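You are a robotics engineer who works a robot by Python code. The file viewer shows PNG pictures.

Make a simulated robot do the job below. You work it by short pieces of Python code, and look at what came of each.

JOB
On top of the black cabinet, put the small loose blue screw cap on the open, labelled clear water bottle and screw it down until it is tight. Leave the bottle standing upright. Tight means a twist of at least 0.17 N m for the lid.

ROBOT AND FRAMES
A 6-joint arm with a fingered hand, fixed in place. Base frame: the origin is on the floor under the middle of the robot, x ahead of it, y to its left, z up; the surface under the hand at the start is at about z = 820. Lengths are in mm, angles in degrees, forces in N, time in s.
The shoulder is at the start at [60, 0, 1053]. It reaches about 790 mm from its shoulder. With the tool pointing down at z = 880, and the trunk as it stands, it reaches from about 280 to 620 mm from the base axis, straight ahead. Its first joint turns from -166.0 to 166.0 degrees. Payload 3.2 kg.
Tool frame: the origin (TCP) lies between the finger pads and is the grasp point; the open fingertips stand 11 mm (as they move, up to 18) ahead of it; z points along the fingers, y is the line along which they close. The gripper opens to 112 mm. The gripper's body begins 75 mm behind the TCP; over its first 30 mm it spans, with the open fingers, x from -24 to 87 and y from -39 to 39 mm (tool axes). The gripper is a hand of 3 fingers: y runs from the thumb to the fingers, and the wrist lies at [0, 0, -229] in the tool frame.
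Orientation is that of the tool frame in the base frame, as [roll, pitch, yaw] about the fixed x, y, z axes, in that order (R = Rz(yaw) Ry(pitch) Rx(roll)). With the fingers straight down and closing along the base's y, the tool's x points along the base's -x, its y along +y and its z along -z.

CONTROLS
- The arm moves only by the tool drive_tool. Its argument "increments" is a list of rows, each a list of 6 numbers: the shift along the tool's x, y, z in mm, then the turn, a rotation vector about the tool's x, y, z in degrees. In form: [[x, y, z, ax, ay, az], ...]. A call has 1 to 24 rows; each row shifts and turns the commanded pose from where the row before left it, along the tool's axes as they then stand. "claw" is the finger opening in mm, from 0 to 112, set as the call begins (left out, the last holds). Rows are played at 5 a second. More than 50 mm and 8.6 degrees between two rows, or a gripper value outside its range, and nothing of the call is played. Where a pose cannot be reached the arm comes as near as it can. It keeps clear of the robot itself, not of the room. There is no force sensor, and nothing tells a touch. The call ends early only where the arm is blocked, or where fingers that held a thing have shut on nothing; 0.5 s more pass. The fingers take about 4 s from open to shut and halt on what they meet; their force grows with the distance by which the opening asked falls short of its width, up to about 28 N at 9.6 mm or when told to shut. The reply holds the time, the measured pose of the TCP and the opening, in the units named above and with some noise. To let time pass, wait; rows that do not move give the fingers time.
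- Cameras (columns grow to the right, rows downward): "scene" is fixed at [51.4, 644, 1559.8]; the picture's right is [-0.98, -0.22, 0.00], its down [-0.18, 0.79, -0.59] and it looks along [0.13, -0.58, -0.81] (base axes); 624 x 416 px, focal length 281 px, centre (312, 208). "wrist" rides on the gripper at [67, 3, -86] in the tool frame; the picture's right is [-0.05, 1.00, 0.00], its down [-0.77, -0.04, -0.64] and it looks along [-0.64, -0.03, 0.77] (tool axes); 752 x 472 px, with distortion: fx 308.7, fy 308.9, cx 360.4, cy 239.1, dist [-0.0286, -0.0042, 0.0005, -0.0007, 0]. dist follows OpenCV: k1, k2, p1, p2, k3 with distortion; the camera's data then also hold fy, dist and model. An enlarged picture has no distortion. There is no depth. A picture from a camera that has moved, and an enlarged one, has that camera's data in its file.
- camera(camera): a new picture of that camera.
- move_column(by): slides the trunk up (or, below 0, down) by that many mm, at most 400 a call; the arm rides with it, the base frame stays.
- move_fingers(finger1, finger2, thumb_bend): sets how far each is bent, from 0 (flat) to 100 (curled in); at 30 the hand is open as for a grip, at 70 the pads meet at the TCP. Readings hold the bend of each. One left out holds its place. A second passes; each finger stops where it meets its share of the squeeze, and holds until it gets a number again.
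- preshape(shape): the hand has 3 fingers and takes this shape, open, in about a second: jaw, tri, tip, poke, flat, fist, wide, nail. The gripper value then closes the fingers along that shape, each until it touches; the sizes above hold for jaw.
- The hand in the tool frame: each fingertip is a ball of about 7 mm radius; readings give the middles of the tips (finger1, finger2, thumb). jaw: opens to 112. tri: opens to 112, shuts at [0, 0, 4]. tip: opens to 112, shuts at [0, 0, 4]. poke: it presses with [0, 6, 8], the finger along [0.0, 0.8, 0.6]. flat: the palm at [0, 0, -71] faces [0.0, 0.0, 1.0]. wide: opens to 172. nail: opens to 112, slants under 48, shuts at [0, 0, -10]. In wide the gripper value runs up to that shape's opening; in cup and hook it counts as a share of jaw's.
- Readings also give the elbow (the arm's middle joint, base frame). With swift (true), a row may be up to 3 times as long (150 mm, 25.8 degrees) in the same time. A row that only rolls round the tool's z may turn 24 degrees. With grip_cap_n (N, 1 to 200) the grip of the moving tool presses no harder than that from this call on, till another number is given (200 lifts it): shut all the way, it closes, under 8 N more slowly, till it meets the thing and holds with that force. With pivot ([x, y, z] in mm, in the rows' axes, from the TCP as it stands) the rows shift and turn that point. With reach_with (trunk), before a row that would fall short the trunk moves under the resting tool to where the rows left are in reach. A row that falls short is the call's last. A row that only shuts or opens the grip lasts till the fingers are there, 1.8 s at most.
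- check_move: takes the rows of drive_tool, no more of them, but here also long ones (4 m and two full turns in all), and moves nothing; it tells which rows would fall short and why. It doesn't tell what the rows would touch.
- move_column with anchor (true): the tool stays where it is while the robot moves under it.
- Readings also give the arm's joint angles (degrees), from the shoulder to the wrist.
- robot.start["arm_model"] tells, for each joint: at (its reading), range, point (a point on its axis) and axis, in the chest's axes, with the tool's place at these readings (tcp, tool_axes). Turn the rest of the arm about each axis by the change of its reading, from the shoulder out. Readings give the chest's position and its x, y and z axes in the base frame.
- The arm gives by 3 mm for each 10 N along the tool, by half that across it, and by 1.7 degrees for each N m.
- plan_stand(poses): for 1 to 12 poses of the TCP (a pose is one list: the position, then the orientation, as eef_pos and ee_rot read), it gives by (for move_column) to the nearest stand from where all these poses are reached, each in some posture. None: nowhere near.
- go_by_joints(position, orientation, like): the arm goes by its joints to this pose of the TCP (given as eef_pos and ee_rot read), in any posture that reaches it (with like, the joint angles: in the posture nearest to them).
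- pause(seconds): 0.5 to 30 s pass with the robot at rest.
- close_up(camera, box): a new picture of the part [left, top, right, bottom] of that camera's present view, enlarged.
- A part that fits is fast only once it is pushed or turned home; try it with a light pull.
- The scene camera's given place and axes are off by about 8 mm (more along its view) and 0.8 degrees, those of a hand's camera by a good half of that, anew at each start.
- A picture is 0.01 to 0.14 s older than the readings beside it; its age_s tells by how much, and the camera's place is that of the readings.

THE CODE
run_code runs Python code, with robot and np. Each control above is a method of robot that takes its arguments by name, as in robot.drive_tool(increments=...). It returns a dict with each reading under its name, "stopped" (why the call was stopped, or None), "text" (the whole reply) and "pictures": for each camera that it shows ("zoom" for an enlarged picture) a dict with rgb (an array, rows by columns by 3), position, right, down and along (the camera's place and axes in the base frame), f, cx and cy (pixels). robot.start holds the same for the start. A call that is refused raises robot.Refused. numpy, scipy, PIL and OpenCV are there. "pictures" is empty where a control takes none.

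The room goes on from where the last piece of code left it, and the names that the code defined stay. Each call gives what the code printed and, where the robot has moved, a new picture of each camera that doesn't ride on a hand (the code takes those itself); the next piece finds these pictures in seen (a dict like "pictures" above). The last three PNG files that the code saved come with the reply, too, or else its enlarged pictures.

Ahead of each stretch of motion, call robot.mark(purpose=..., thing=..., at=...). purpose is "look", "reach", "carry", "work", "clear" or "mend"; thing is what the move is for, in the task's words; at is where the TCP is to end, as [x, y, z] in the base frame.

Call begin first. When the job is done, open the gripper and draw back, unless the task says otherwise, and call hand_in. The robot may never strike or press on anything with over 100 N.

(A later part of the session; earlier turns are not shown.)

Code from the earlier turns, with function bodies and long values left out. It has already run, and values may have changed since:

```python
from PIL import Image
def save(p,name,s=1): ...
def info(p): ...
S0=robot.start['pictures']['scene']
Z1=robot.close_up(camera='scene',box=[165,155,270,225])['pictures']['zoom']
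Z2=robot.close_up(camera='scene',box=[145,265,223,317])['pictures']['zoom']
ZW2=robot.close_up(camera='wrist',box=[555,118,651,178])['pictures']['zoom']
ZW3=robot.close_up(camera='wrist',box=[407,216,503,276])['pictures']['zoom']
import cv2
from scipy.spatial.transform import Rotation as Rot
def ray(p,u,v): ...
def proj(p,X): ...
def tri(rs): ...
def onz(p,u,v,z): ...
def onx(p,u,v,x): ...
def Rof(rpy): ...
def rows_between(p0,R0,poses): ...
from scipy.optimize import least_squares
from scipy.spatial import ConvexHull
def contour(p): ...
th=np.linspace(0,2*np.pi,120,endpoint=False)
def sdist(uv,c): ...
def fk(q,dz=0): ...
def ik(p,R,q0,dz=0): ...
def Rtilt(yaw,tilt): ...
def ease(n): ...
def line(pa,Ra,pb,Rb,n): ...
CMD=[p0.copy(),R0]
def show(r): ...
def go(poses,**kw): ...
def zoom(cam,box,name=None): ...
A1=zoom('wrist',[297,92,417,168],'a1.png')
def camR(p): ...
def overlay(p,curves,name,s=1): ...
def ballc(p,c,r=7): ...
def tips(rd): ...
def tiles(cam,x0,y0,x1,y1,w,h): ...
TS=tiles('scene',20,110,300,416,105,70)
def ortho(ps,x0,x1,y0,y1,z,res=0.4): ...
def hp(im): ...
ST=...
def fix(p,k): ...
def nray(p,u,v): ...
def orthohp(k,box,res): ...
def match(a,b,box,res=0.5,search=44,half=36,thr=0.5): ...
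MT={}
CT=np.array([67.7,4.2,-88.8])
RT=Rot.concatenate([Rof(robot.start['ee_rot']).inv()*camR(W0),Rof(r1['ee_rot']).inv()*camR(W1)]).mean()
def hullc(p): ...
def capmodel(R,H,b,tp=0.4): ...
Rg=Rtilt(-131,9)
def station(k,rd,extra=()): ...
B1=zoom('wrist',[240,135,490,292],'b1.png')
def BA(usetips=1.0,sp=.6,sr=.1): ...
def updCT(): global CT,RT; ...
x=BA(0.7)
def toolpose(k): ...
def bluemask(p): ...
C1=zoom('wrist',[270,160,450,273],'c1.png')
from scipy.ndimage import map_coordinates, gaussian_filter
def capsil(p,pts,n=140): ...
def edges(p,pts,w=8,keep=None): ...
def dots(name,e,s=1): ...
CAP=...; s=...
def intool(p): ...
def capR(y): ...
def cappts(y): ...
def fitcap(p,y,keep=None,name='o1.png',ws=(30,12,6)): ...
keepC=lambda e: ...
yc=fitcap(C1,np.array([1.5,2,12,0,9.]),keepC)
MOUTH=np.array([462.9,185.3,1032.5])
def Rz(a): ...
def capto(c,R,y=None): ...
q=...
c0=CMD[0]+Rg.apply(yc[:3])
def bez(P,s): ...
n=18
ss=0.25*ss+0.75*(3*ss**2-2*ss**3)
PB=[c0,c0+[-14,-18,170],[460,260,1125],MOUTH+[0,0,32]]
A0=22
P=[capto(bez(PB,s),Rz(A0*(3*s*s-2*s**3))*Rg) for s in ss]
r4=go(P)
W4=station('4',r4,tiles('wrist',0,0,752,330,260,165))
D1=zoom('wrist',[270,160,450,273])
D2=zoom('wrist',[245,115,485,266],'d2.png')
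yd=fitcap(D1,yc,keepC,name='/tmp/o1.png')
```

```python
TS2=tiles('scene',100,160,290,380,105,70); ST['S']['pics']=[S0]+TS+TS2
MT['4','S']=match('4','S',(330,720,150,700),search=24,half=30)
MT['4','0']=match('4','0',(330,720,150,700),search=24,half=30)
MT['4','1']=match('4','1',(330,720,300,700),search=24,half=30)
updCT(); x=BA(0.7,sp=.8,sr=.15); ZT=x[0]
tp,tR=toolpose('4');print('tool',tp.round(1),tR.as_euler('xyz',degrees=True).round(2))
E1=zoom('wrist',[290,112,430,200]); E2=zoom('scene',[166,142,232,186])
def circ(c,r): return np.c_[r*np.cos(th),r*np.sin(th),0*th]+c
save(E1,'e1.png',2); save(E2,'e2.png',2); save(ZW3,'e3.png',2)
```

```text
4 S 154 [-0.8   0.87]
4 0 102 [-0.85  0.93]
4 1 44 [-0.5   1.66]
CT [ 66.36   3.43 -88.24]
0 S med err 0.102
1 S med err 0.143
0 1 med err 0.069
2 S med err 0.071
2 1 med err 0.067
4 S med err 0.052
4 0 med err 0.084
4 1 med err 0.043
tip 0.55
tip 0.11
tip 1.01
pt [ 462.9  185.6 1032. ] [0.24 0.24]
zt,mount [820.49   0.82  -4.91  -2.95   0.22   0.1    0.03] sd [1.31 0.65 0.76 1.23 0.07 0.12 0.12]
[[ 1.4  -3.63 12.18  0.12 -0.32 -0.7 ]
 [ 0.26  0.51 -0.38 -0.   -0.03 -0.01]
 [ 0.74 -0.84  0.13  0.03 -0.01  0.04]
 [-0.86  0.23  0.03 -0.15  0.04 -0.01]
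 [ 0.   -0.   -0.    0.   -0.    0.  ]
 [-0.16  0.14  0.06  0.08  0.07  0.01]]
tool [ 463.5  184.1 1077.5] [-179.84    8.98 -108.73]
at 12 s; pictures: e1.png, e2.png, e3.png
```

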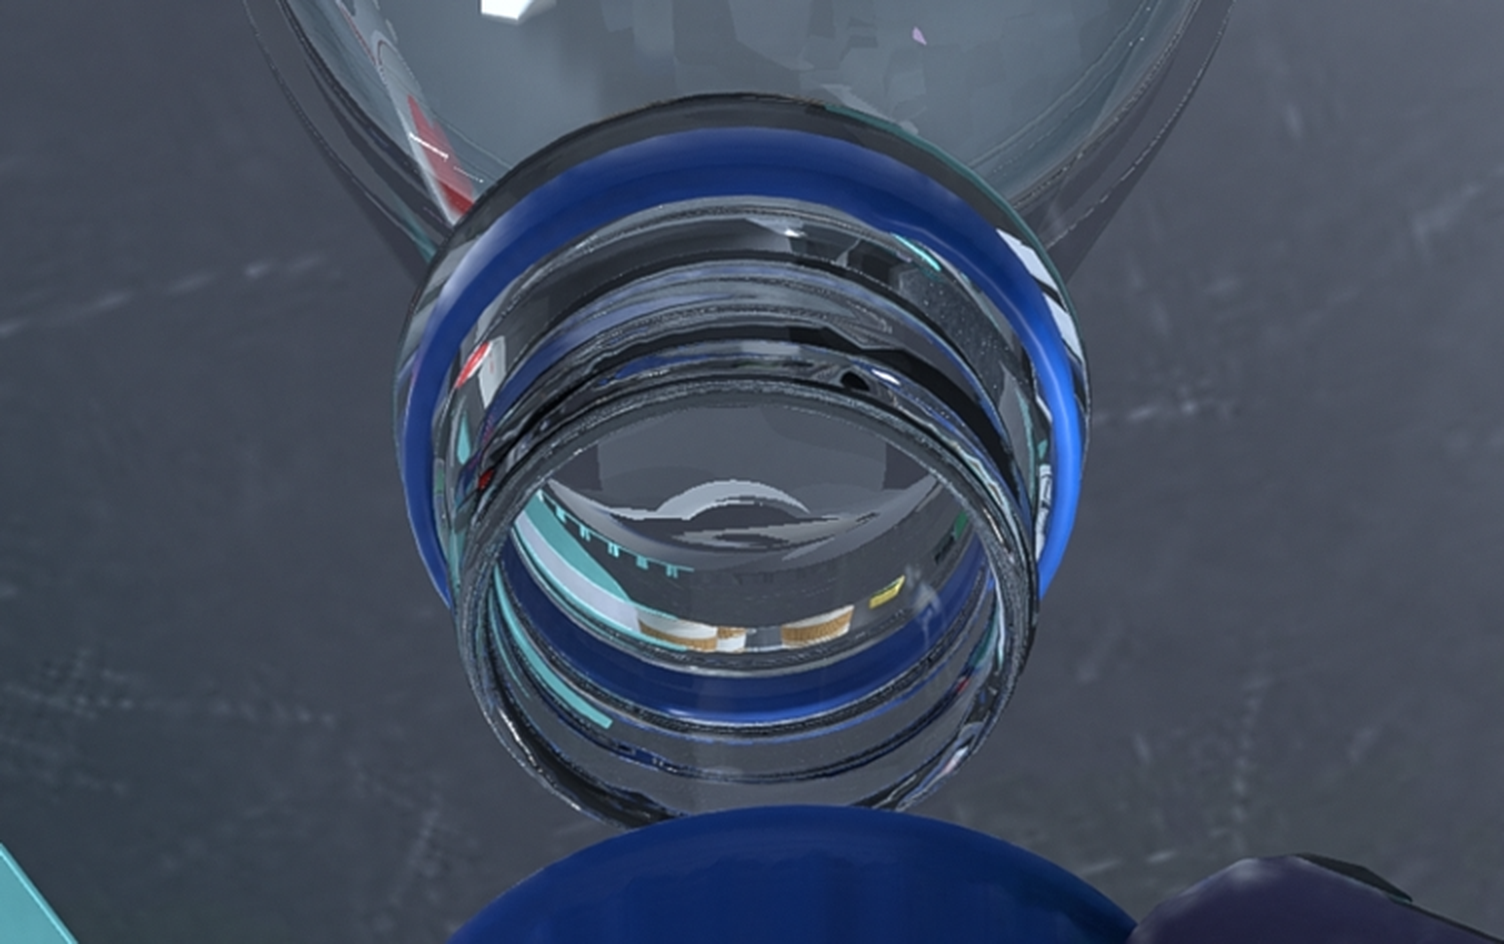

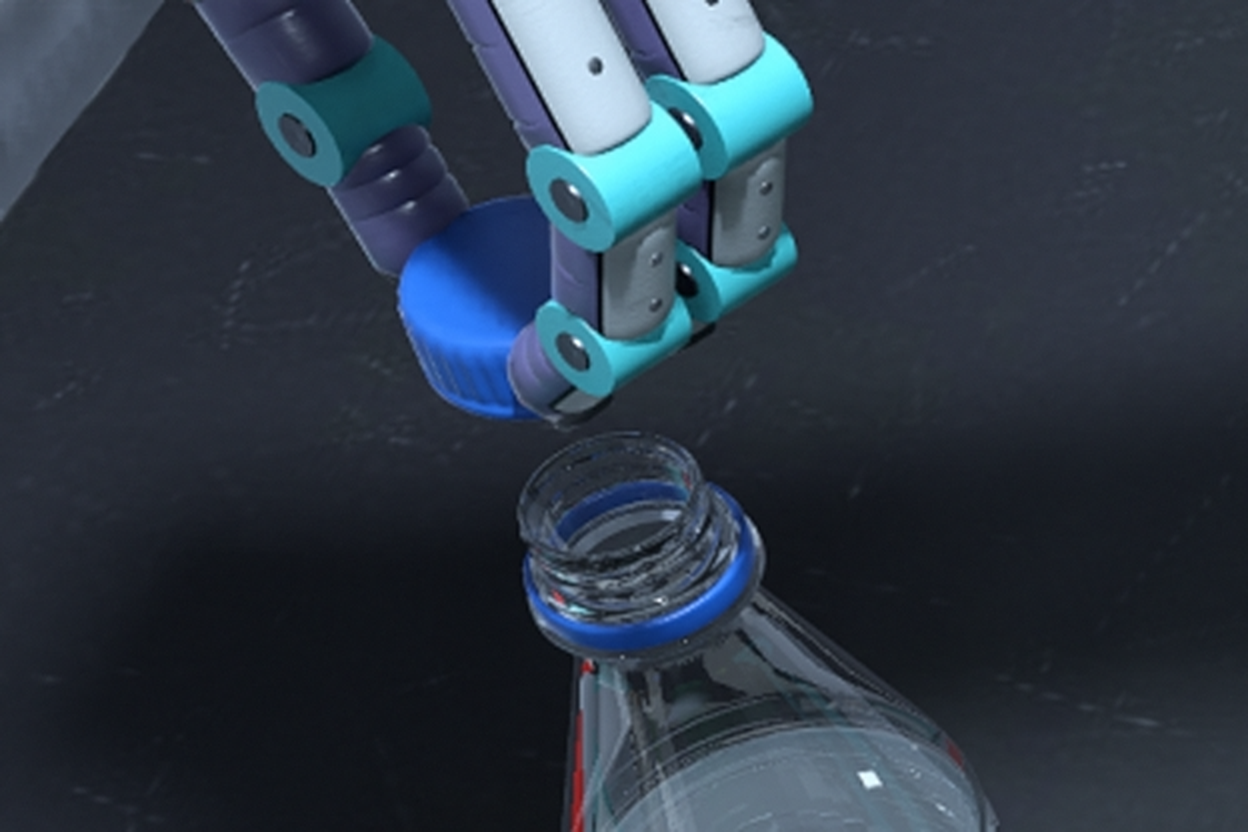

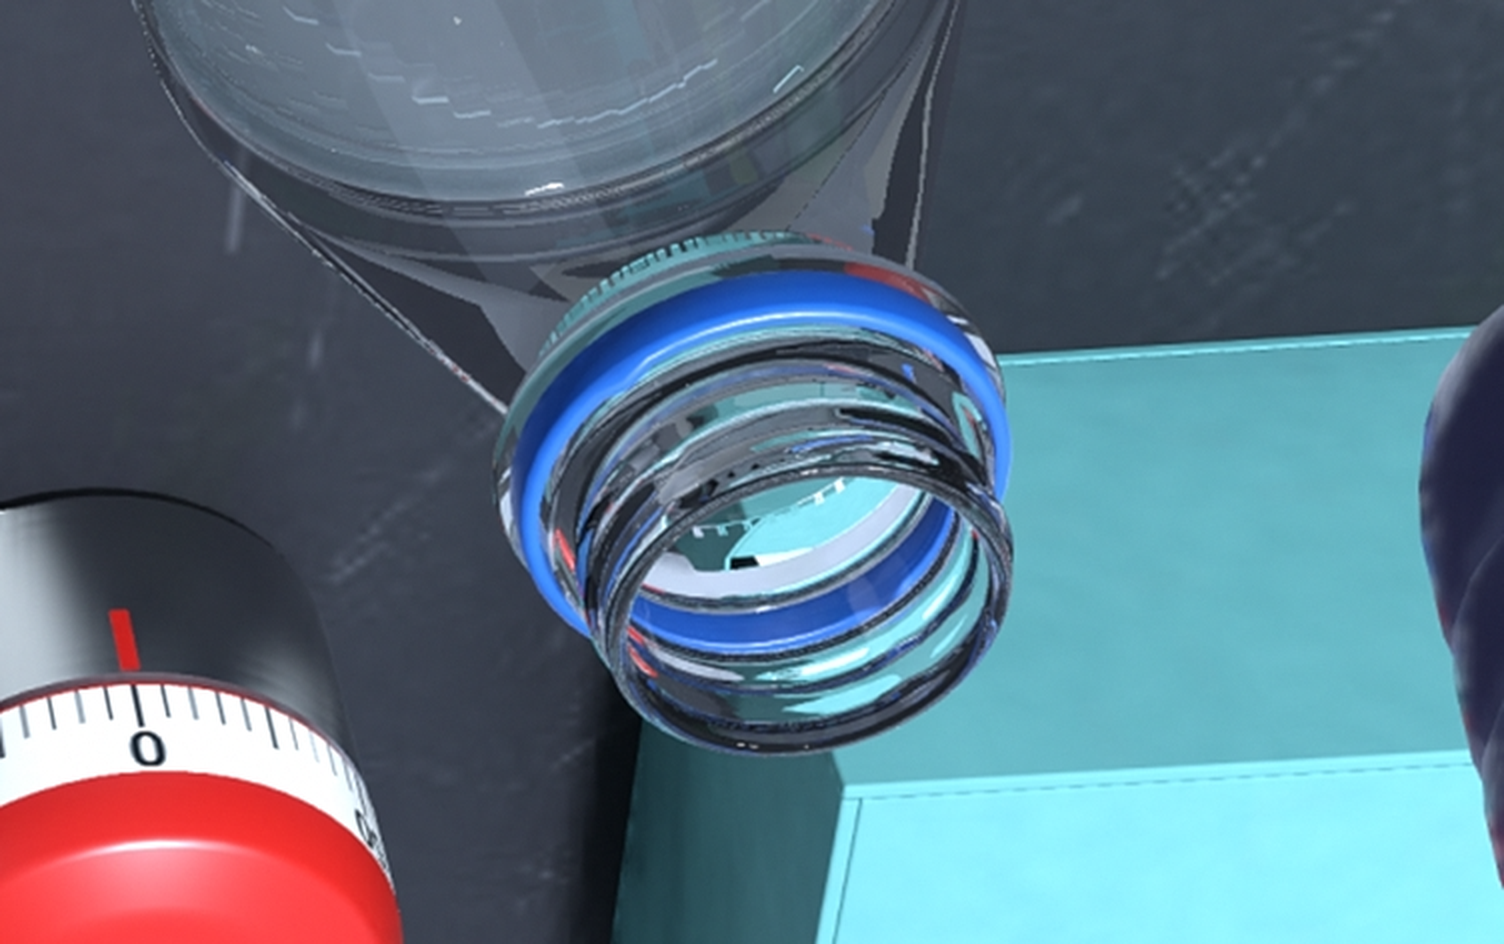

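```python
rim=[(fix(E1,'4'),np.array([(740,378),(600,408),(510,483),(466,590),(472,680),(520,762),(600,822),(935,790),(995,725),(1024,630),(1000,515),(880,405)])/2),
     (fix(ZW3,'0'),np.array([(840,460),(720,487),(640,555),(606,640),(640,714),(770,755),(900,728),(990,648),(1013,570),(985,503),(920,469)])/2),
     (fix(E2,'S'),np.array([(630,431),(570,443),(530,478),(518,515),(540,553),(590,566),(660,548),(697,510),(702,475),(680,444)])/2)]
f=lambda m: np.concatenate([sdist(proj(p,circ(m[:3],m[3])),c)*np.linalg.norm(p['position']-m[:3])/p['f'] for p,c in rim])
s=least_squares(f,np.r_[MOUTH,12.5]);print('rim',s.x.round(2),np.std(s.fun));RIM=s.x
def ringpts(m): return np.vstack([circ(m[:3],m[3]),circ(m[:3]-np.array([0,0,m[4]]),m[3])])
m=np.r_[RIM[:2],RIM[2]-13,15.8,2]
ks=[lambda e:e[:,1]<280,lambda e:(e[:,1]<235)|((e[:,0]<290)&(e[:,1]<310)),lambda e:(e[:,1]>288)|((e[:,0]>358)&(e[:,1]>243))]
for w in (14,6,4):
    es=[(p,edges(p,ringpts(m),w,k)) for (p,_),k in zip(rim,ks)]
    s=least_squares(lambda m:np.concatenate([sdist(proj(p,ringpts(m)),c)*np.linalg.norm(p['position']-m[:3])/p['f'] for p,c in es]),m,loss='soft_l1',f_scale=.1);m=s.x
print('ring',m.round(2),np.median(abs(s.fun)));RING=m
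capw=tp+tR.apply(cappts(yd)); print('cap bottom',(tp+tR.apply(yd[:3])).round(2),'axis',(tR*capR(yd)).apply([0,0,1]).round(3))
overlay(rim[2][0],[circ(RIM[:3],RIM[3])]+list(ringpts(m).reshape(2,-1,3))+list(capw.reshape(5,-1,3)[[0,1,4]]),'o1.png',2)
overlay(rim[0][0],[circ(RIM[:3],RIM[3])]+list(ringpts(m).reshape(2,-1,3)),'o2.png',2)
```

```text
rim [ 462.84  185.8  1032.25   12.68] 0.31246376286546484
ring [ 462.89  185.68 1021.35   15.59    3.93] 0.07132244626335169
cap bottom [ 460.78  184.77 1066.15] axis [-0.014 -0.004  1.   ]
at 12 s; pictures: o1.png, o2.png
```

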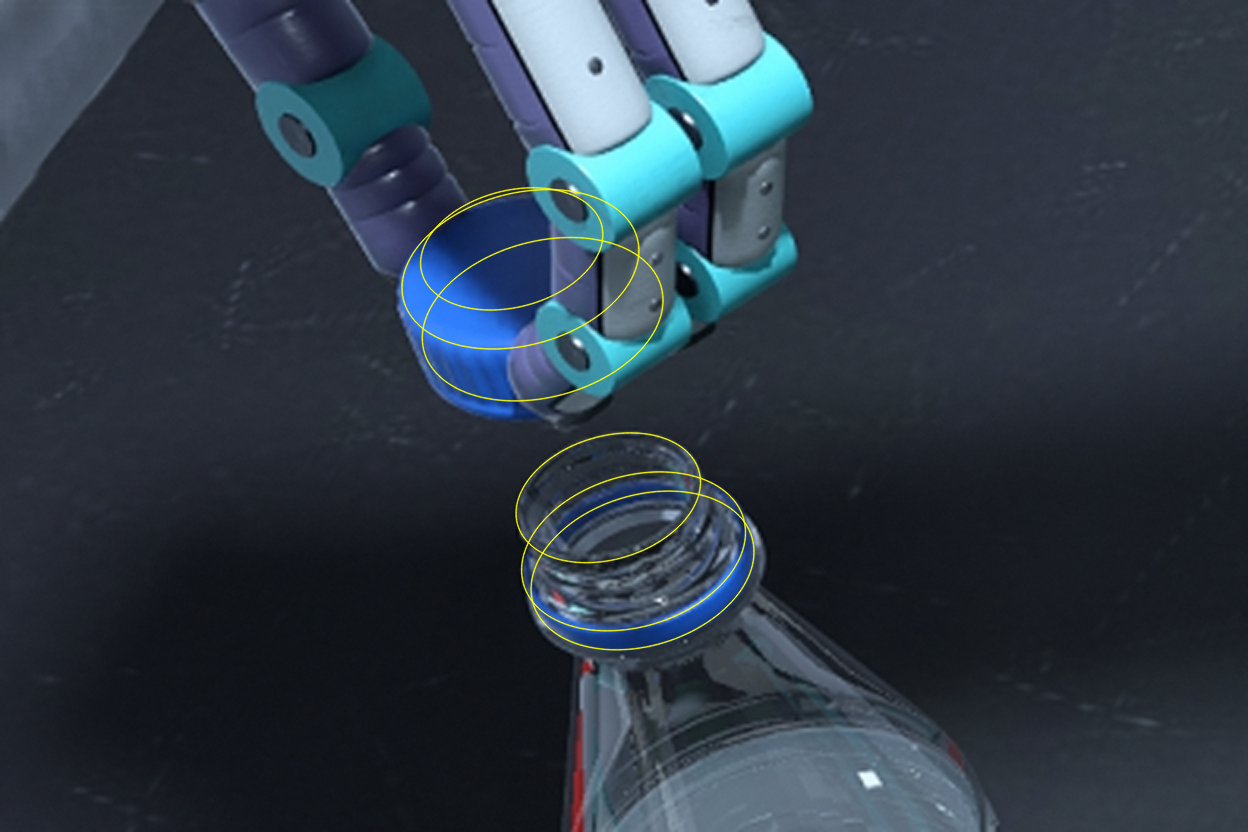

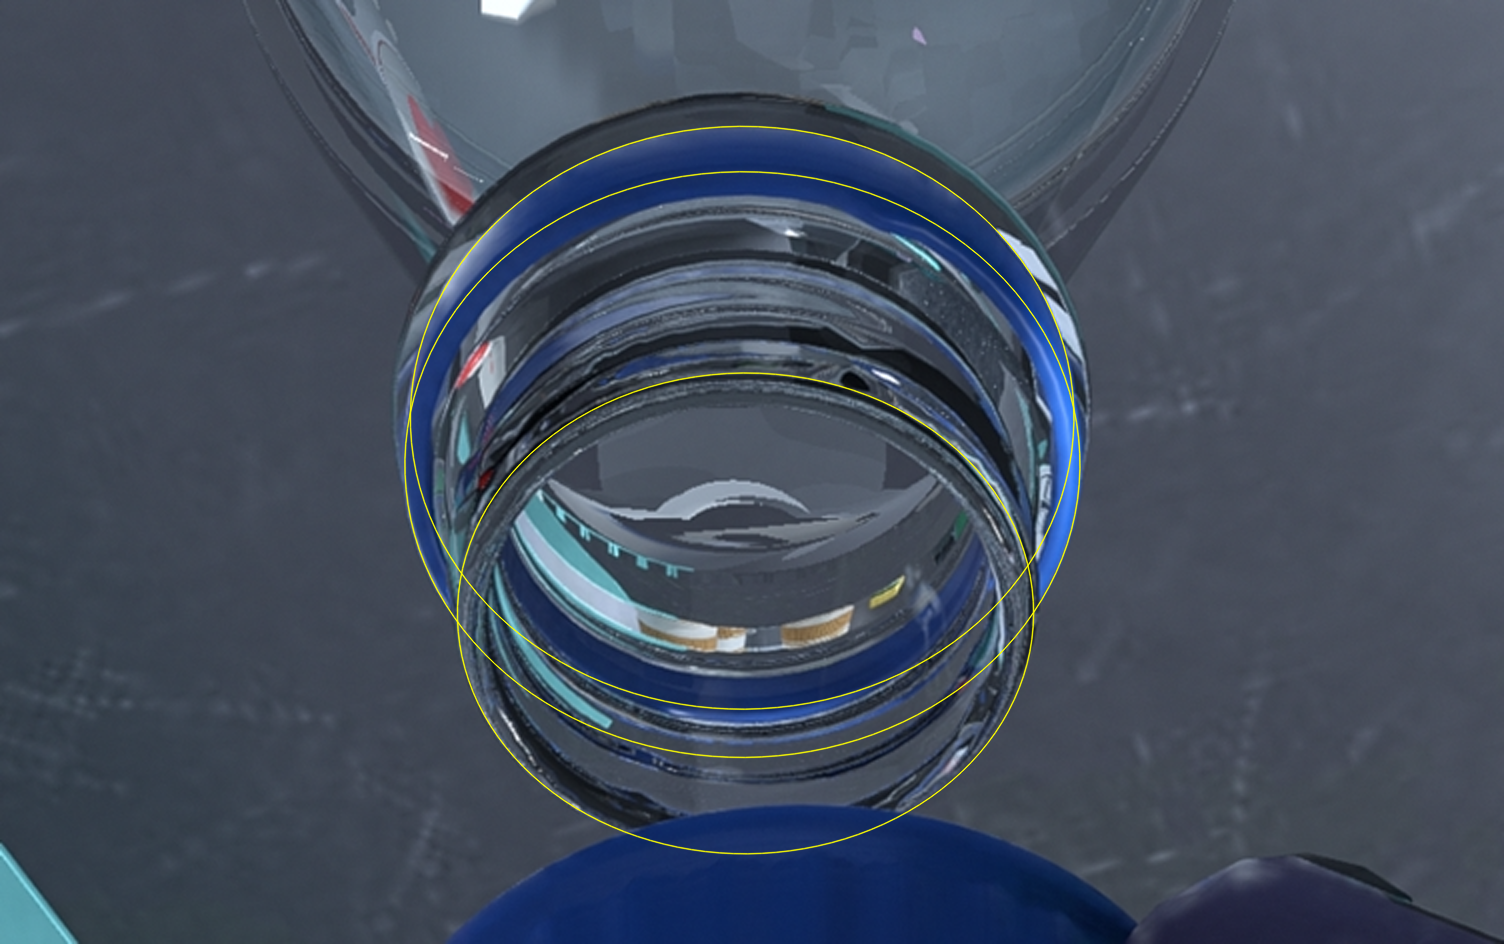

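```python
keepE=lambda e:((e[:,0]<258)&(e[:,1]>143))|((e[:,0]<262)&(e[:,1]<135))
pE=fix(E2,'S');pD=fix(D1,'4')
eE=edges(pE,capw+[0.5,1,-1.2],8,keepE);eD=edges(intool(D1),cappts(yd),6,keepC)
overlay(pE,[],'o1.png',2);dots('o1.png',eE,2)
cs=[(fix(p,k),edges(fix(p,k),capmodel(*CAP[3:])+CAP[:3])) for p,k in ((ZW2,'0'),(A1,'1'),(Z2,'S'),(B1,'2'))]
def capmodel2(R,H,b,tp,bb):
    R2=R-tp
    pr=[(R-bb+bb*np.sin(a),bb-bb*np.cos(a)) for a in np.radians([0,30,60,90])]+[(R2-b+b*np.cos(a),H-b+b*np.sin(a)) for a in np.radians([0,22,45,67,90])]
    return np.vstack([np.c_[r*np.cos(th),r*np.sin(th),0*th+z] for r,z in pr])
def mm(p,pts,e): return sdist(proj(p,pts),e)*((pts.mean(0)-p['position'])@p['along'])/p['f']
def f(v,dbg=False):
    Mo=capmodel2(*v[2:7]);r=[mm(p,Mo+[v[0],v[1],ZT],e) for p,e in cs]
    Wp=tp+tR.apply(capR(v[7:]).apply(Mo)+v[7:10]);r+=[mm(pD,Wp,eD),mm(pE,Wp,eE)]
    if dbg: print([(np.mean(a).round(2),np.std(a).round(2)) for a in r])
    return np.concatenate(r)
s=least_squares(f,np.r_[CAP[:2],15.9,13.5,3,.4,1,yd],loss='soft_l1',f_scale=.15);print(s.x.round(2));f(s.x,True);V=s.x
for p in (D1,D2,E1,B1,A1): print(p['f'],p['cx'],p['cy'],p['position'],p['age_s'])
Wp=tp+tR.apply(capR(V[7:]).apply(capmodel2(*V[2:7]))+V[7:10])
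overlay(pE,list(Wp.reshape(9,-1,3)[[1,3,4,6]]),'o1.png',2);dots('o1.png',eE,2)
overlay(fix(D2,'4'),list(Wp.reshape(9,-1,3)[[1,3,4,6]])+[circ(RIM[:3],RIM[3])],'o2.png',2)
```

```text
[450.17 449.91  15.87  13.57   3.19   0.6    1.15   0.82   3.04  13.49
   0.25   8.34]
[(np.float64(-0.04), np.float64(0.18)), (np.float64(0.01), np.float64(0.09)), (np.float64(-0.09), np.float64(0.36)), (np.float64(0.02), np.float64(0.14)), (np.float64(0.08), np.float64(0.1)), (np.float64(-0.12), np.float64(0.29))]
1283.6 377.5 330.4 [ 434.7  110.  1154.2] 0.094
954.6 361.0 387.9 [ 434.7  110.  1154.2] 0.094
1637.3 377.7 679.0 [ 434.7  110.  1154.2] 0.094
919.8 361.6 313.0 [395.8 390.2 915.5] 0.11
1885.7 396.4 906.1 [ 380.7  378.3 1004.3] 0.115
at 12 s; pictures: o1.png, o2.png
```

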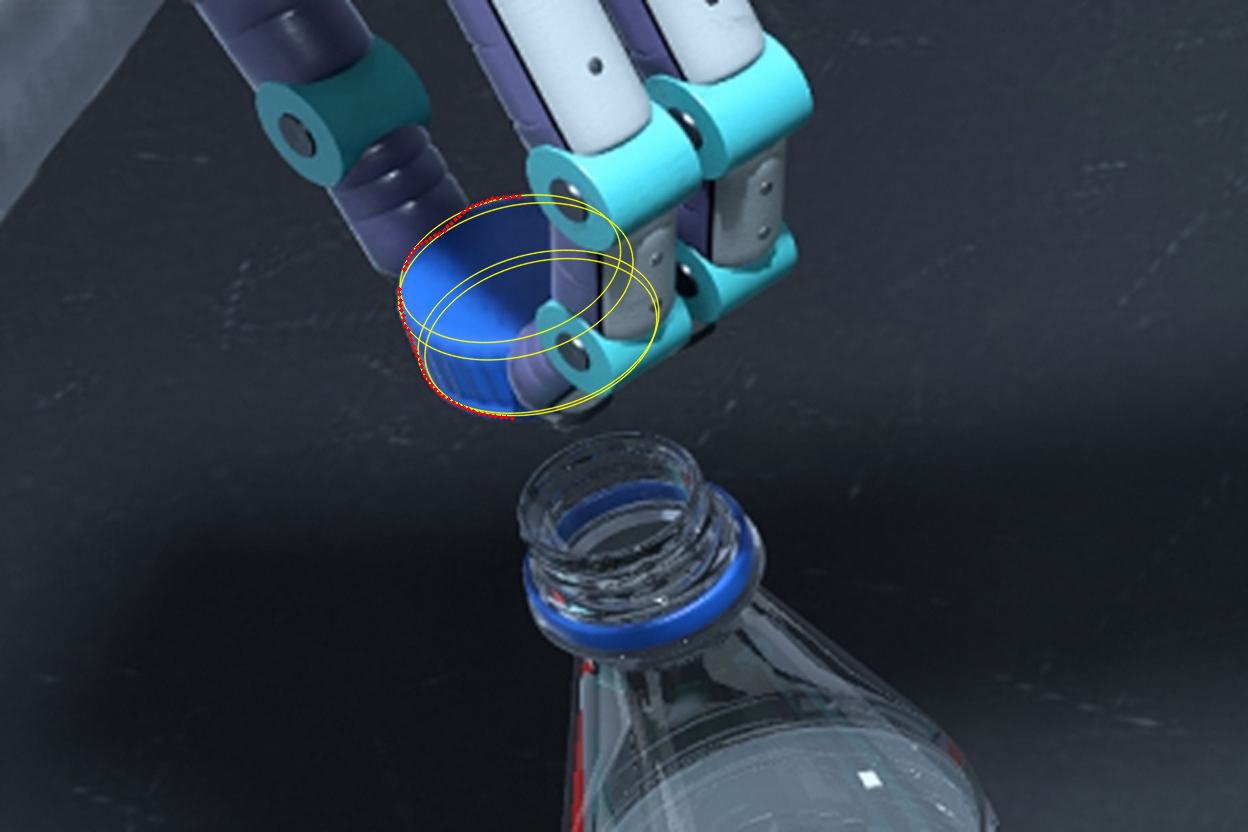

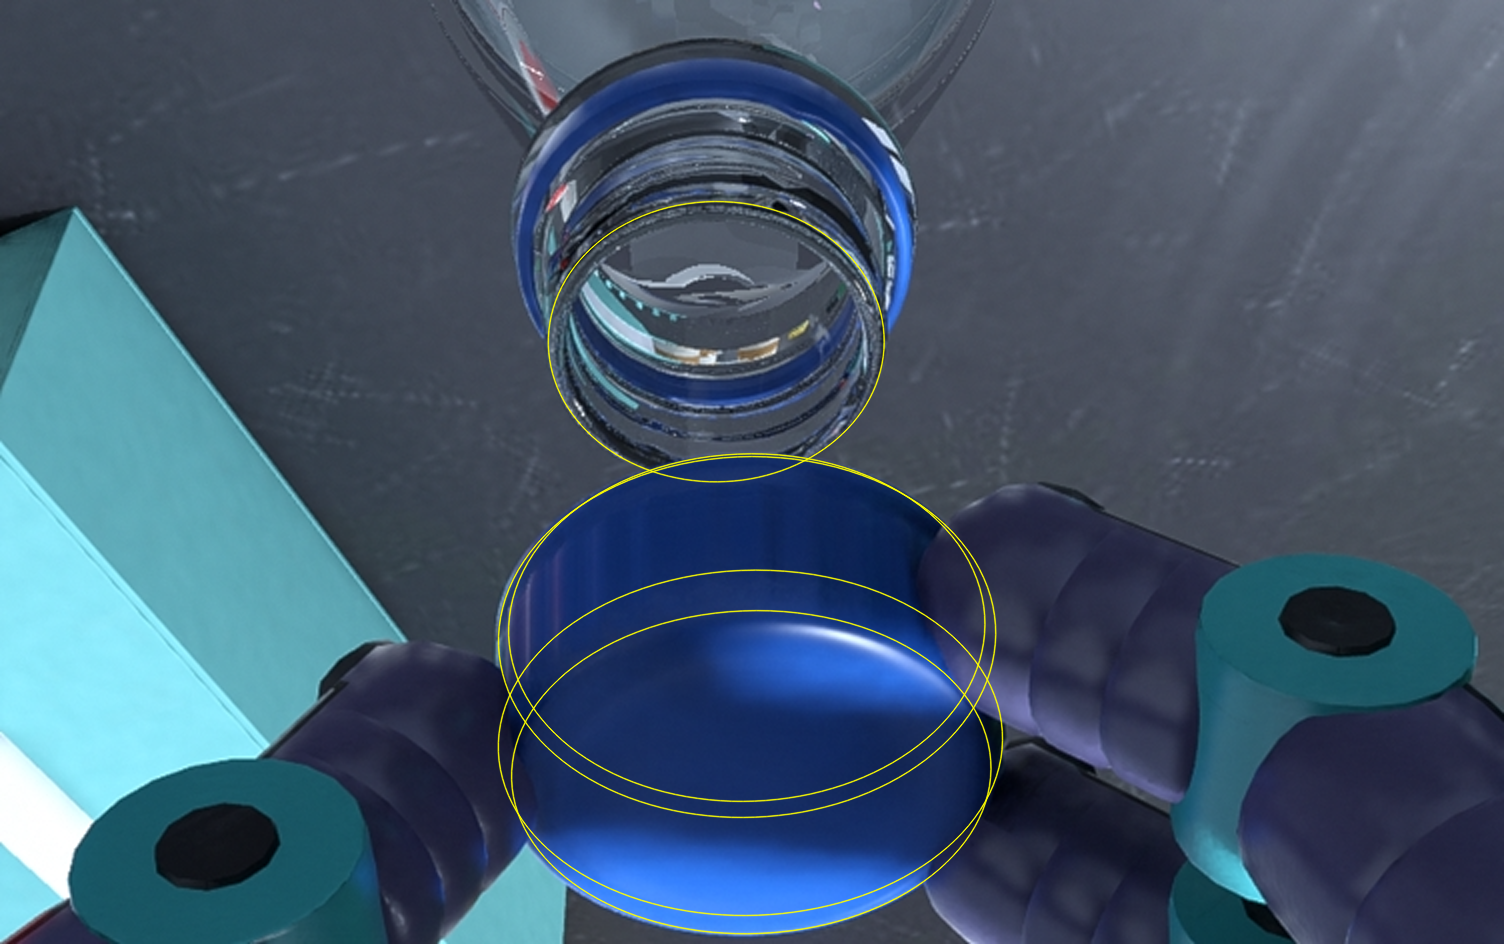

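```python
yh=np.array([1.4,2.95,12.9,0.7,8.8])
ax=(tR*capR(yh)).apply([0,0,1]);dR=Rot.from_rotvec(np.cross(ax,[0,0,1]))
cb=tp+tR.apply(yh[:3]); AX=np.array([462.87,185.72]); ZR=1032.25
d=np.r_[AX,ZR+2.5]-cb; print(d,dR.as_rotvec(degrees=True))
pc=CMD[0]+CMD[1].apply(yh[:3])+d; Rn=dR*CMD[1]
r5=go(line(CMD[0],CMD[1],pc-Rn.apply(yh[:3]),Rn,5))
W5=station('5',r5,tiles('wrist',0,0,520,330,260,165))
F1=zoom('wrist',[270,160,450,273]); F3=zoom('wrist',[255,140,465,272],); F2=zoom('scene',[166,142,232,186])
MT['5','S']=match('5','S',(330,720,150,700),search=24,half=30)
MT['5','4']=match('5','4',(330,720,150,700),search=24,half=30)
updCT(); x=BA(0.7,sp=.8,sr=.15); ZT=x[0]
tp,tR=toolpose('5');print('tool',tp.round(1),tR.as_euler('xyz',degrees=True).round(2),'cap',(tp+tR.apply(yh[:3])).round(2))
Mo=capmodel2(*V[2:7])
Wp=tp+tR.apply(capR(yh).apply(Mo)+yh[:3]); ideal=Mo+np.r_[AX,(tp+tR.apply(yh[:3]))[2]]
overlay(fix(F2,'S'),list(ideal.reshape(9,-1,3)[[2,5]])+[circ(RIM[:3],RIM[3])],'o1.png',2)
overlay(fix(F3,'5'),list(ideal.reshape(9,-1,3)[[2,6]])+[circ(RIM[:3],RIM[3])]+list(ringpts(RING).reshape(2,-1,3)),'o2.png',2)
```

```text
[  1.94340127   0.10580249 -29.75572712] [ 0.10494439  0.86632955 -0.        ]
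{'stopped': None, 't': 13.9, 'eef_pos': [466.0, 185.7, 1045.9], 'ee_rot': [179.1, 8.8, -108.9], 'width': 25.1, 'bend': [62.0, 61.0, 62.0], 'fingertips': [[10.6, 18.7, 3.7], [-10.5, 19.7, 4.2], [-0.2, -16.9, 1.0]], 'joint angles': [-20.7, 27.0, 0.0, 76.8, -16.9, 84.9, -167.3], 'chest position': [-0.1, 0.5, 1053.9]}
cmd [ 467.8  184.6 1046. ] [ 179.1    8.8 -109.1]
5 S 165 [-1.33  1.07]
5 4 173 [-1.35  1.06]
CT [ 66.5    3.19 -88.36]
0 S med err 0.101
1 S med err 0.144
0 1 med err 0.069
2 S med err 0.07
2 1 med err 0.066
4 S med err 0.051
4 0 med err 0.085
4 1 med err 0.043
5 S med err 0.042
5 4 med err 0.04
tip 0.62
tip 0.05
tip 1.05
pt [ 463.3  185.9 1031.7] [0.24 0.24]
zt,mount [820.16   0.96  -4.82  -2.45   0.22   0.15   0.01] sd [1.25 0.63 0.76 1.16 0.07 0.11 0.11]
[[ 1.38 -3.68 11.87  0.12 -0.32 -0.65]
 [ 0.33  0.53 -0.37 -0.02 -0.03 -0.01]
 [ 0.75 -1.01  0.06  0.02 -0.02  0.04]
 [-0.85  0.08 -0.03 -0.16  0.02 -0.01]
 [-0.   -0.    0.   -0.    0.   -0.  ]
 [ 0.24 -0.01  0.    0.07  0.05  0.01]
 [-0.49  0.46  0.21  0.02  0.07 -0.01]]
tool [ 466.3  185.1 1046.7] [ 179.05    8.83 -108.88] cap [ 463.49  186.69 1033.74]
at 14 s; pictures: scene, o1.png, o2.png
```

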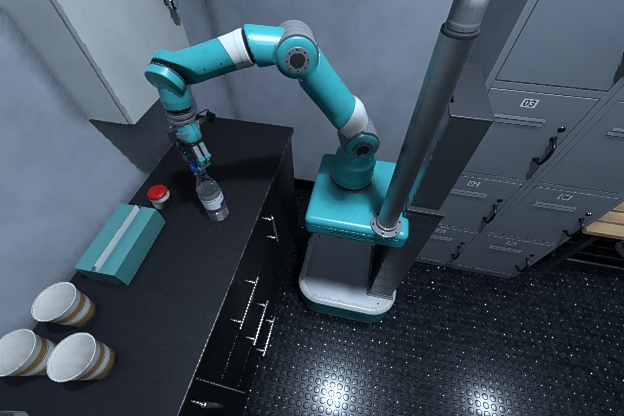

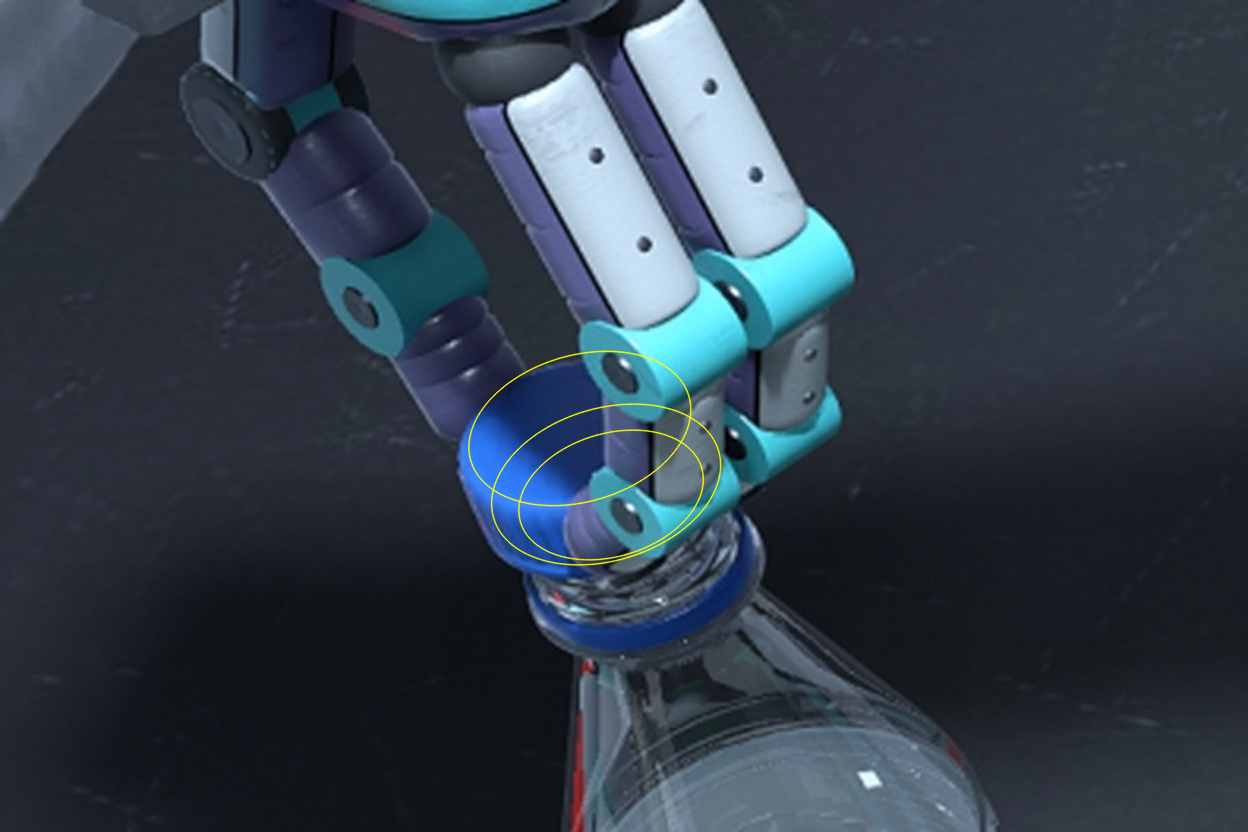

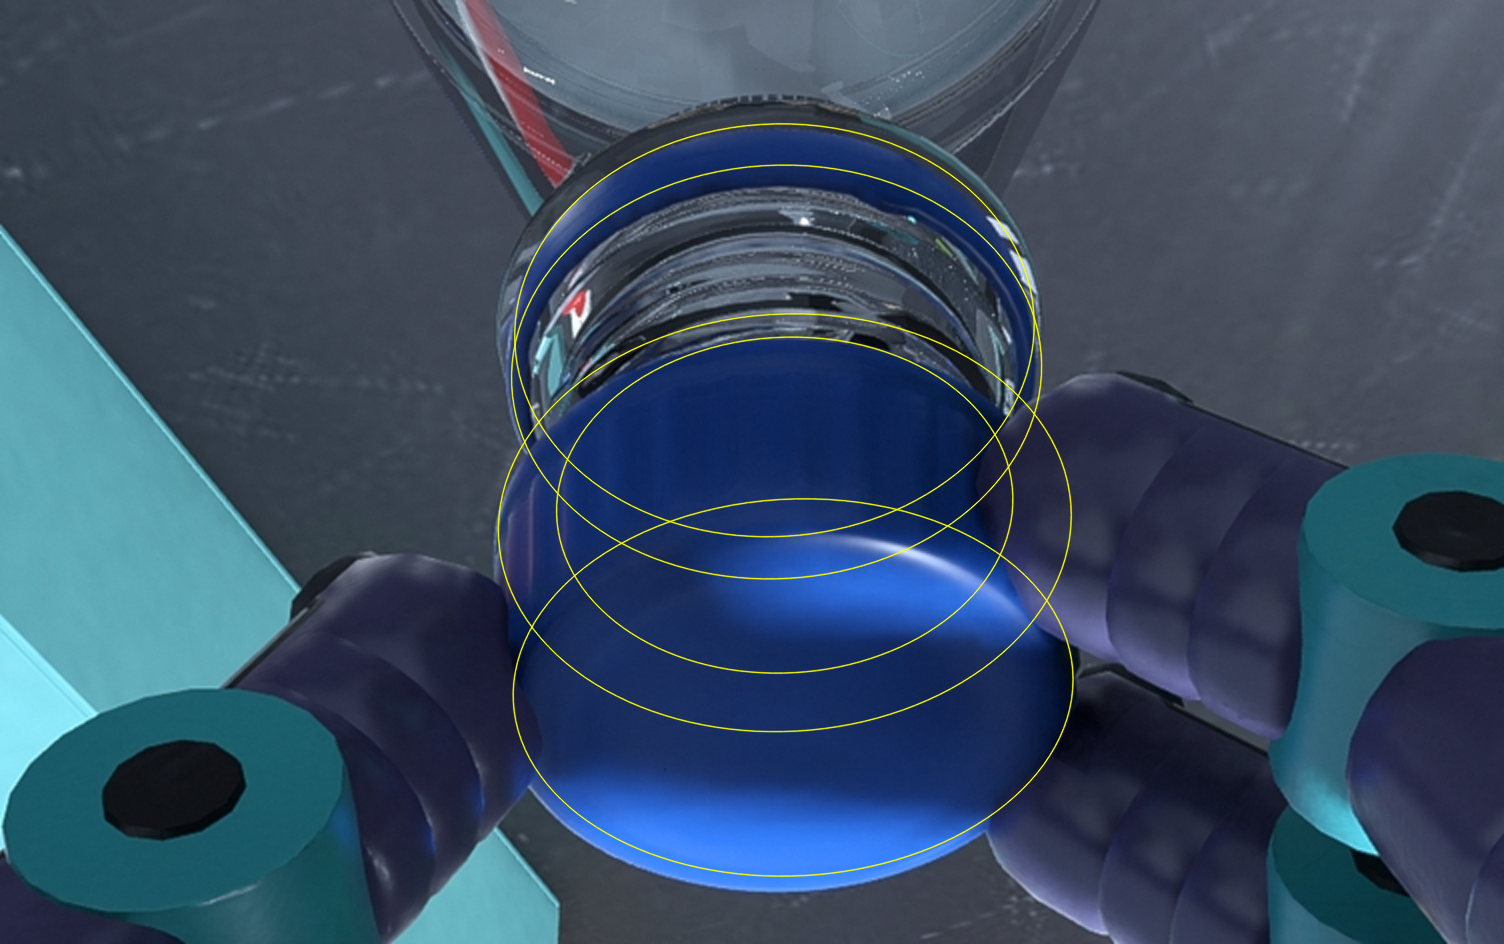

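```python
rim=[(fix(p,k),c) for (p,k),(_,c) in zip(((E1,'4'),(ZW3,'0'),(E2,'S')),rim)]
s=least_squares(lambda m: np.concatenate([mm(p,circ(m[:3],m[3]),c) for p,c in rim]),RIM);RIM=s.x;print('rim',RIM.round(2))
m=RING
vs=[(p,k) for (p,_),k in zip(rim,ks)]+[(fix(F3,'5'),lambda e:e[:,1]<190)]
for w in (6,4):
    es=[(p,edges(p,ringpts(m),w,k)) for p,k in vs]
    s=least_squares(lambda m:np.concatenate([mm(p,ringpts(m),c) for p,c in es]),m,loss='soft_l1',f_scale=.1);m=s.x
RING=m;print('ring',m.round(2))
def capW(v): return Rot.from_rotvec(np.radians([v[3],v[4],0])).apply(Mo)+v[:3]
pF=fix(F2,'S');pW=fix(F1,'5')
keepF=lambda e:((e[:,0]<262)&(e[:,1]>225))|((e[:,0]>264)&(e[:,0]<288)&(e[:,1]<200))
for use in ((1,1),(1,0)):
    v=np.array([463.5,186.7,1033.7,0,0])
    for w in (8,4):
        e1=edges(pW,capW(v),w*2,keepC);e2=edges(pF,capW(v),w,keepF)
        s=least_squares(lambda v:np.r_[use[0]*mm(pW,capW(v),e1),use[1]*mm(pF,capW(v),e2)],v,loss='soft_l1',f_scale=.15,x_scale='jac');v=s.x
    print(use,v.round(2),'offset',(v[:3]-RIM[:3]).round(2),'in tool',tR.inv().apply(v[:3]-tp).round(2))
```

```text
rim [ 463.22  186.12 1031.94   12.67]
ring [ 463.3   186.02 1020.98   15.61    3.82]
(1, 1) [ 463.82  187.43 1033.3     0.53   -0.  ] offset [0.6  1.31 1.35] in tool [ 0.67  2.87 13.46]
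(1, 0) [ 463.85  187.36 1033.38    0.6     0.31] offset [0.63 1.24 1.43] in tool [ 0.72  2.82 13.38]
at 14 s; pictures: none, as the robot has not moved
```

```python
yh=np.array([0.9,2.85,13.3,0.7,8.8]); AX=np.array([463.26,186.07]); ZR=RIM[2]
b=CMD[0].copy();R=CMD[1]
r6=go([(b+[-0.55,-1.15,-1],R),(b+[-0.55,-1.15,-3.5],R),(b+[-0.55,-1.15,-6],R),(b+[-0.55,-1.15,-8],R)])
_oh=orthohp; _cache={}
def orthohp(k,box,res):
    if k!='S': return _oh(k,box,res)
    if (box,res) not in _cache: _cache[box,res]=_oh(k,box,res)
    return _cache[box,res]
def locate(k,rd,box=(330,720,150,700)):
    station(k,rd,tiles('wrist',0,0,752,330,260,165))
    m=match(k,'S',box,search=24,half=30);s_=ST[k]
    if len(m)<8: print('few matches');return toolpose(k)
    d=ST['S']['R'].apply(m[:,3:6]);X=ST['S']['p']+d*((ZT-ST['S']['p'][2])/d[:,2])[:,None]
    p0_,R0_=s_['p'],s_['R']
    def f(e):
        p=p0_+e[:3];d=(Rot.from_rotvec(np.radians(e[3:]))*R0_).apply(m[:,:3])
        return np.r_[((p+d*((ZT-p[2])/d[:,2])[:,None]-X)[:,:2]).ravel()/.15,e/([1]*3+[.2]*3)]
    e=least_squares(f,np.zeros(6),loss='soft_l1').x
    s_['p']=p0_+e[:3];s_['R']=Rot.from_rotvec(np.radians(e[3:]))*R0_
    tp,tR=toolpose(k);print('tool',tp.round(2),tR.as_euler('xyz',degrees=True).round(2),'minus cmd',(tp-CMD[0]).round(2),'cap',(tp+tR.apply(yh[:3])).round(2))
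    return tp,tR
def cappts(y): return capR(y).apply(Mo)+y[:3]
def inhand(p):
    q=intool(p);y=yh.copy()
    for w in (25,10,6):
        e=edges(q,cappts(y),w,keepC)
        y=least_squares(lambda y:sdist(proj(q,cappts(y)),e),y,loss='soft_l1',f_scale=.5).x
    print('cap in hand',y.round(2));return y
print('before: minus cmd',(tp-b).round(2)); inhand(F1)
tp,tR=locate('6',r6); G1=zoom('wrist',[270,160,450,273]); inhand(G1)
G3=zoom('wrist',[255,140,465,272],'g3.png'); G2=zoom('scene',[166,142,232,186],'g2.png')
```

```text
{'stopped': None, 't': 15.2, 'eef_pos': [467.7, 184.4, 1040.2], 'ee_rot': [179.1, 8.8, -108.9], 'width': 25.4, 'bend': [62.0, 61.0, 62.0], 'fingertips': [[10.6, 18.7, 3.7], [-10.5, 19.7, 4.2], [0.4, -16.3, 2.7]], 'joint angles': [-20.5, 27.3, 0.0, 77.8, -16.1, 83.2, -167.0], 'chest position': [-0.1, 0.5, 1054.0]}
cmd [ 467.3  183.5 1038. ] [ 179.1    8.8 -109.1]
before: minus cmd [-1.55  0.49  0.62]
cap in hand [ 1.13  2.89 12.9   0.7   9.16]
6 S 163 [-0.11  2.43]
tool [ 466.96  184.07 1039.4 ] [ 179.1     8.88 -108.88] minus cmd [-0.33  0.6   1.36] cap [ 464.44  186.15 1026.17]
cap in hand [ 1.04  2.98 12.87  0.16  8.75]
at 15 s; pictures: scene, g3.png, g2.png
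```

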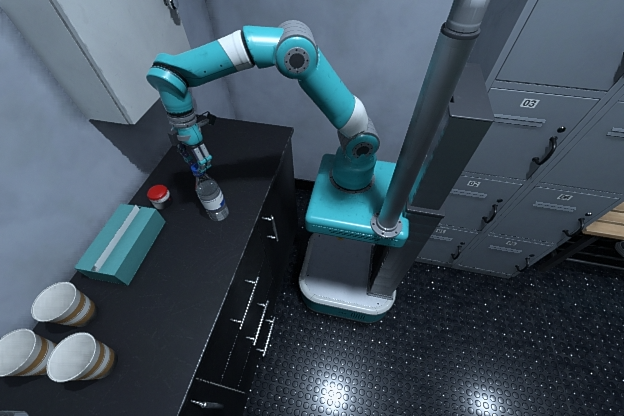

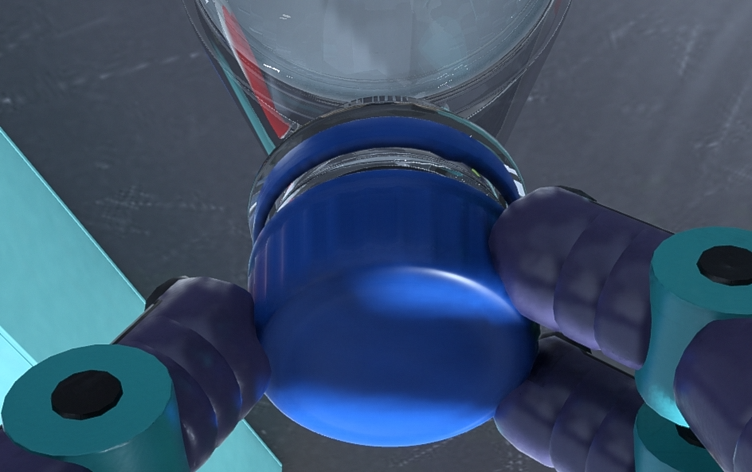

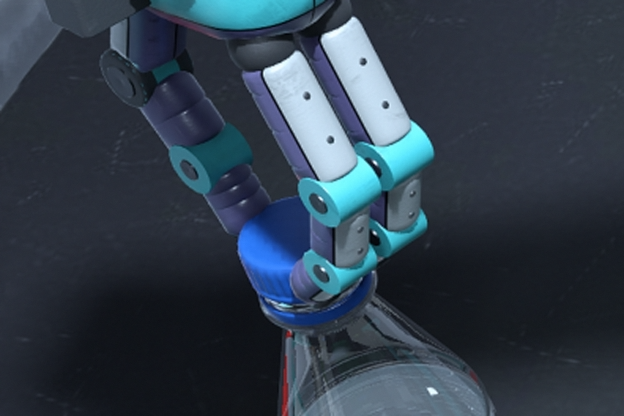

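```python
def ringfit(k,pw,ps,kw=lambda e:e[:,1]<180,ks_=lambda e:(e[:,1]>305)):
    m=RING[:3].copy()
    for w in (12,5):
        es=[(p,edges(p,ringpts(np.r_[m,RING[3:]]),w*sc,kk)) for p,kk,sc in ((fix(pw,k),kw,1),(fix(ps,'S'),ks_,.6))]
        m[:2]=least_squares(lambda v:np.concatenate([mm(p,ringpts(np.r_[v,RING[2:]]),c) for p,c in es if len(c)]),m[:2],loss='soft_l1',f_scale=.1).x
    print('ring',m.round(2),'moved',(m-RING[:3]).round(2),[len(c) for _,c in es]);return m
ringfit('6',G3,G2)
def unwrap(p,ax=None,r=32.):
    ax=AX if ax is None else ax
    a=np.radians(np.arange(60,206,.25));z=np.arange(975,822,-.25)
    A,Z=np.meshgrid(a,z);P=np.c_[ax[0]+r*np.cos(A).ravel(),ax[1]+r*np.sin(A).ravel(),Z.ravel()]
    uv=(proj(fix(p,'S'),P)-.5).astype(np.float32).reshape(A.shape+(2,))
    return cv2.remap(p['rgb'].astype(np.uint8),uv[...,0],uv[...,1],cv2.INTER_CUBIC)
L6=zoom('scene',[165,155,270,225],'l6.png')
Image.fromarray(np.hstack([unwrap(Z1),unwrap(L6)])).save('u.png')
```

```text
ring [ 464.48  186.59 1020.98] moved [1.18 0.58 0.  ] [52, 46]
at 15 s; pictures: l6.png, u.png
```

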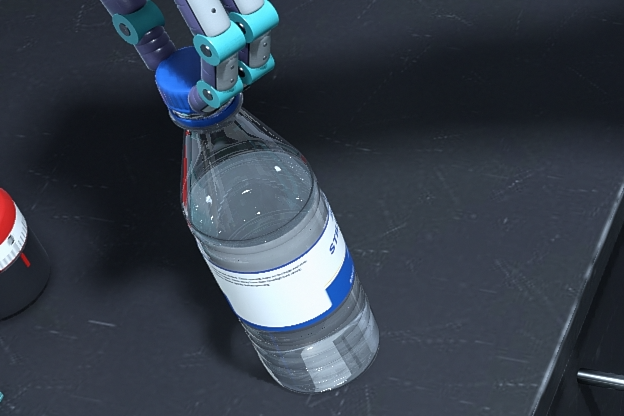

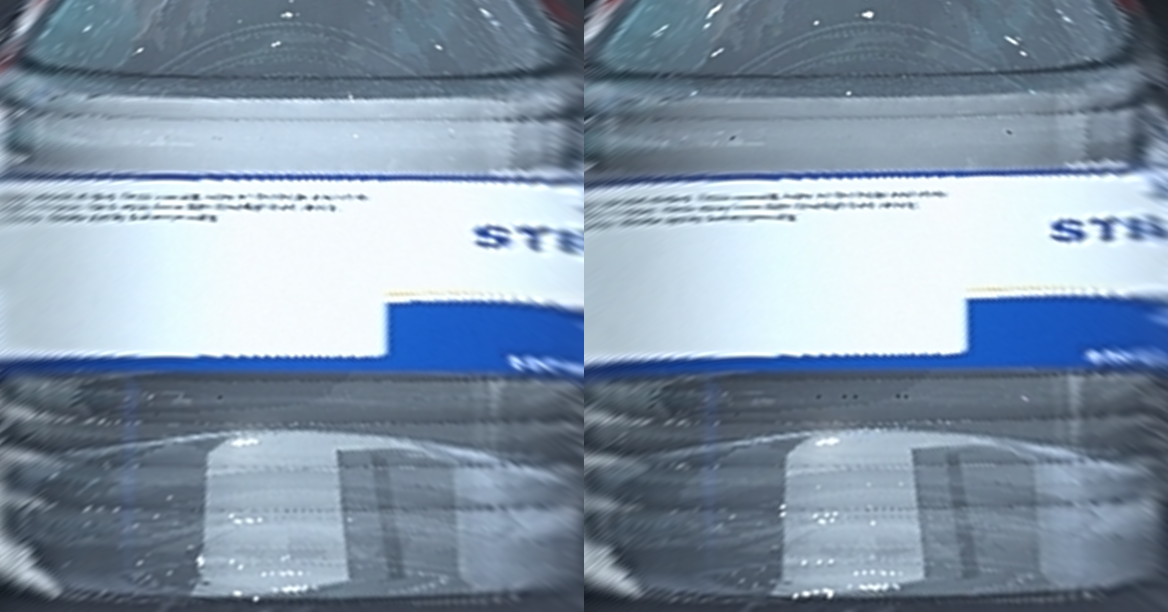

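```python
TURN=0
def screw(ang,d,n=None,**kw):
    global TURN
    n=n or int(np.ceil(abs(ang)/8.4))
    c=CMD[0]+CMD[1].apply(yh[:3]);R=CMD[1];d=np.array(d,float)
    P=[capto(c+np.r_[d[:2]*min(1,3*s),d[2]*s],Rz(-ang*s)*R,yh) for s in np.arange(1,n+1)/n]
    robot.mark(purpose='work',thing='small loose blue screw cap',at=[float(v) for v in P[-1][0]])
    TURN+=ang;print('turn',TURN)
    return go(P,**kw)
def look(k,rd,box=(330,780,-250,700)):
    tp,tR=locate(k,rd,box); G1=zoom('wrist',[270,160,450,273]); y=inhand(G1)
    print('cap world',(tp+tR.apply(y[:3])).round(2),'axis deg',np.degrees((tR*capR(y)).apply([0,0,1])[:2]).round(2))
    G3=zoom('wrist',[255,140,465,272]); G2=zoom('scene',[166,142,232,186]); L=zoom('scene',[165,155,270,225])
    try: ringfit(k,G3,G2)
    except Exception as e: print(e)
    ST[k].update(G1=G1,G2=G2,G3=G3,L=L)
    save(G3,'g3.png');Image.fromarray(np.hstack([G2['rgb'],L['rgb']]).astype(np.uint8)).save('g2.png')
    Image.fromarray(np.vstack([unwrap(Z1)[160:390],unwrap(L)[160:390]])).save('u.png')
r7=screw(100,[-0.8,-0.3,-1.8]); look('7',r7)
```

```text
turn 100
{'stopped': None, 't': 18.2, 'eef_pos': [462.0, 183.9, 1036.8], 'ee_rot': [178.9, 8.8, 150.7], 'width': 25.8, 'bend': [63.0, 62.0, 62.0], 'fingertips': [[10.2, 18.1, 3.2], [-10.3, 18.9, 2.7], [-0.2, -18.2, 3.1]], 'joint angles': [-28.2, 25.7, 0.0, 80.8, -30.5, 80.4, -53.0], 'chest position': [-0.2, 0.4, 1054.0]}
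cmd [ 461.5  183.1 1036.2] [179.1   8.8 150.9]
7 S 242 [-0.03 -0.81]
tool [ 460.26  184.52 1037.34] [179.2    8.92 150.97] minus cmd [-1.24  1.39  1.1 ] cap [ 462.76  186.61 1024.1 ]
cap in hand [ 1.06  2.11 11.59  0.71  8.89]
cap world [ 462.02  186.15 1025.76] axis deg [-0.08 -0.06]
ring [ 462.58  185.85 1020.98] moved [-0.72 -0.17  0.  ] [48, 36]
at 18 s; pictures: scene, g3.png, g2.png, u.png
```

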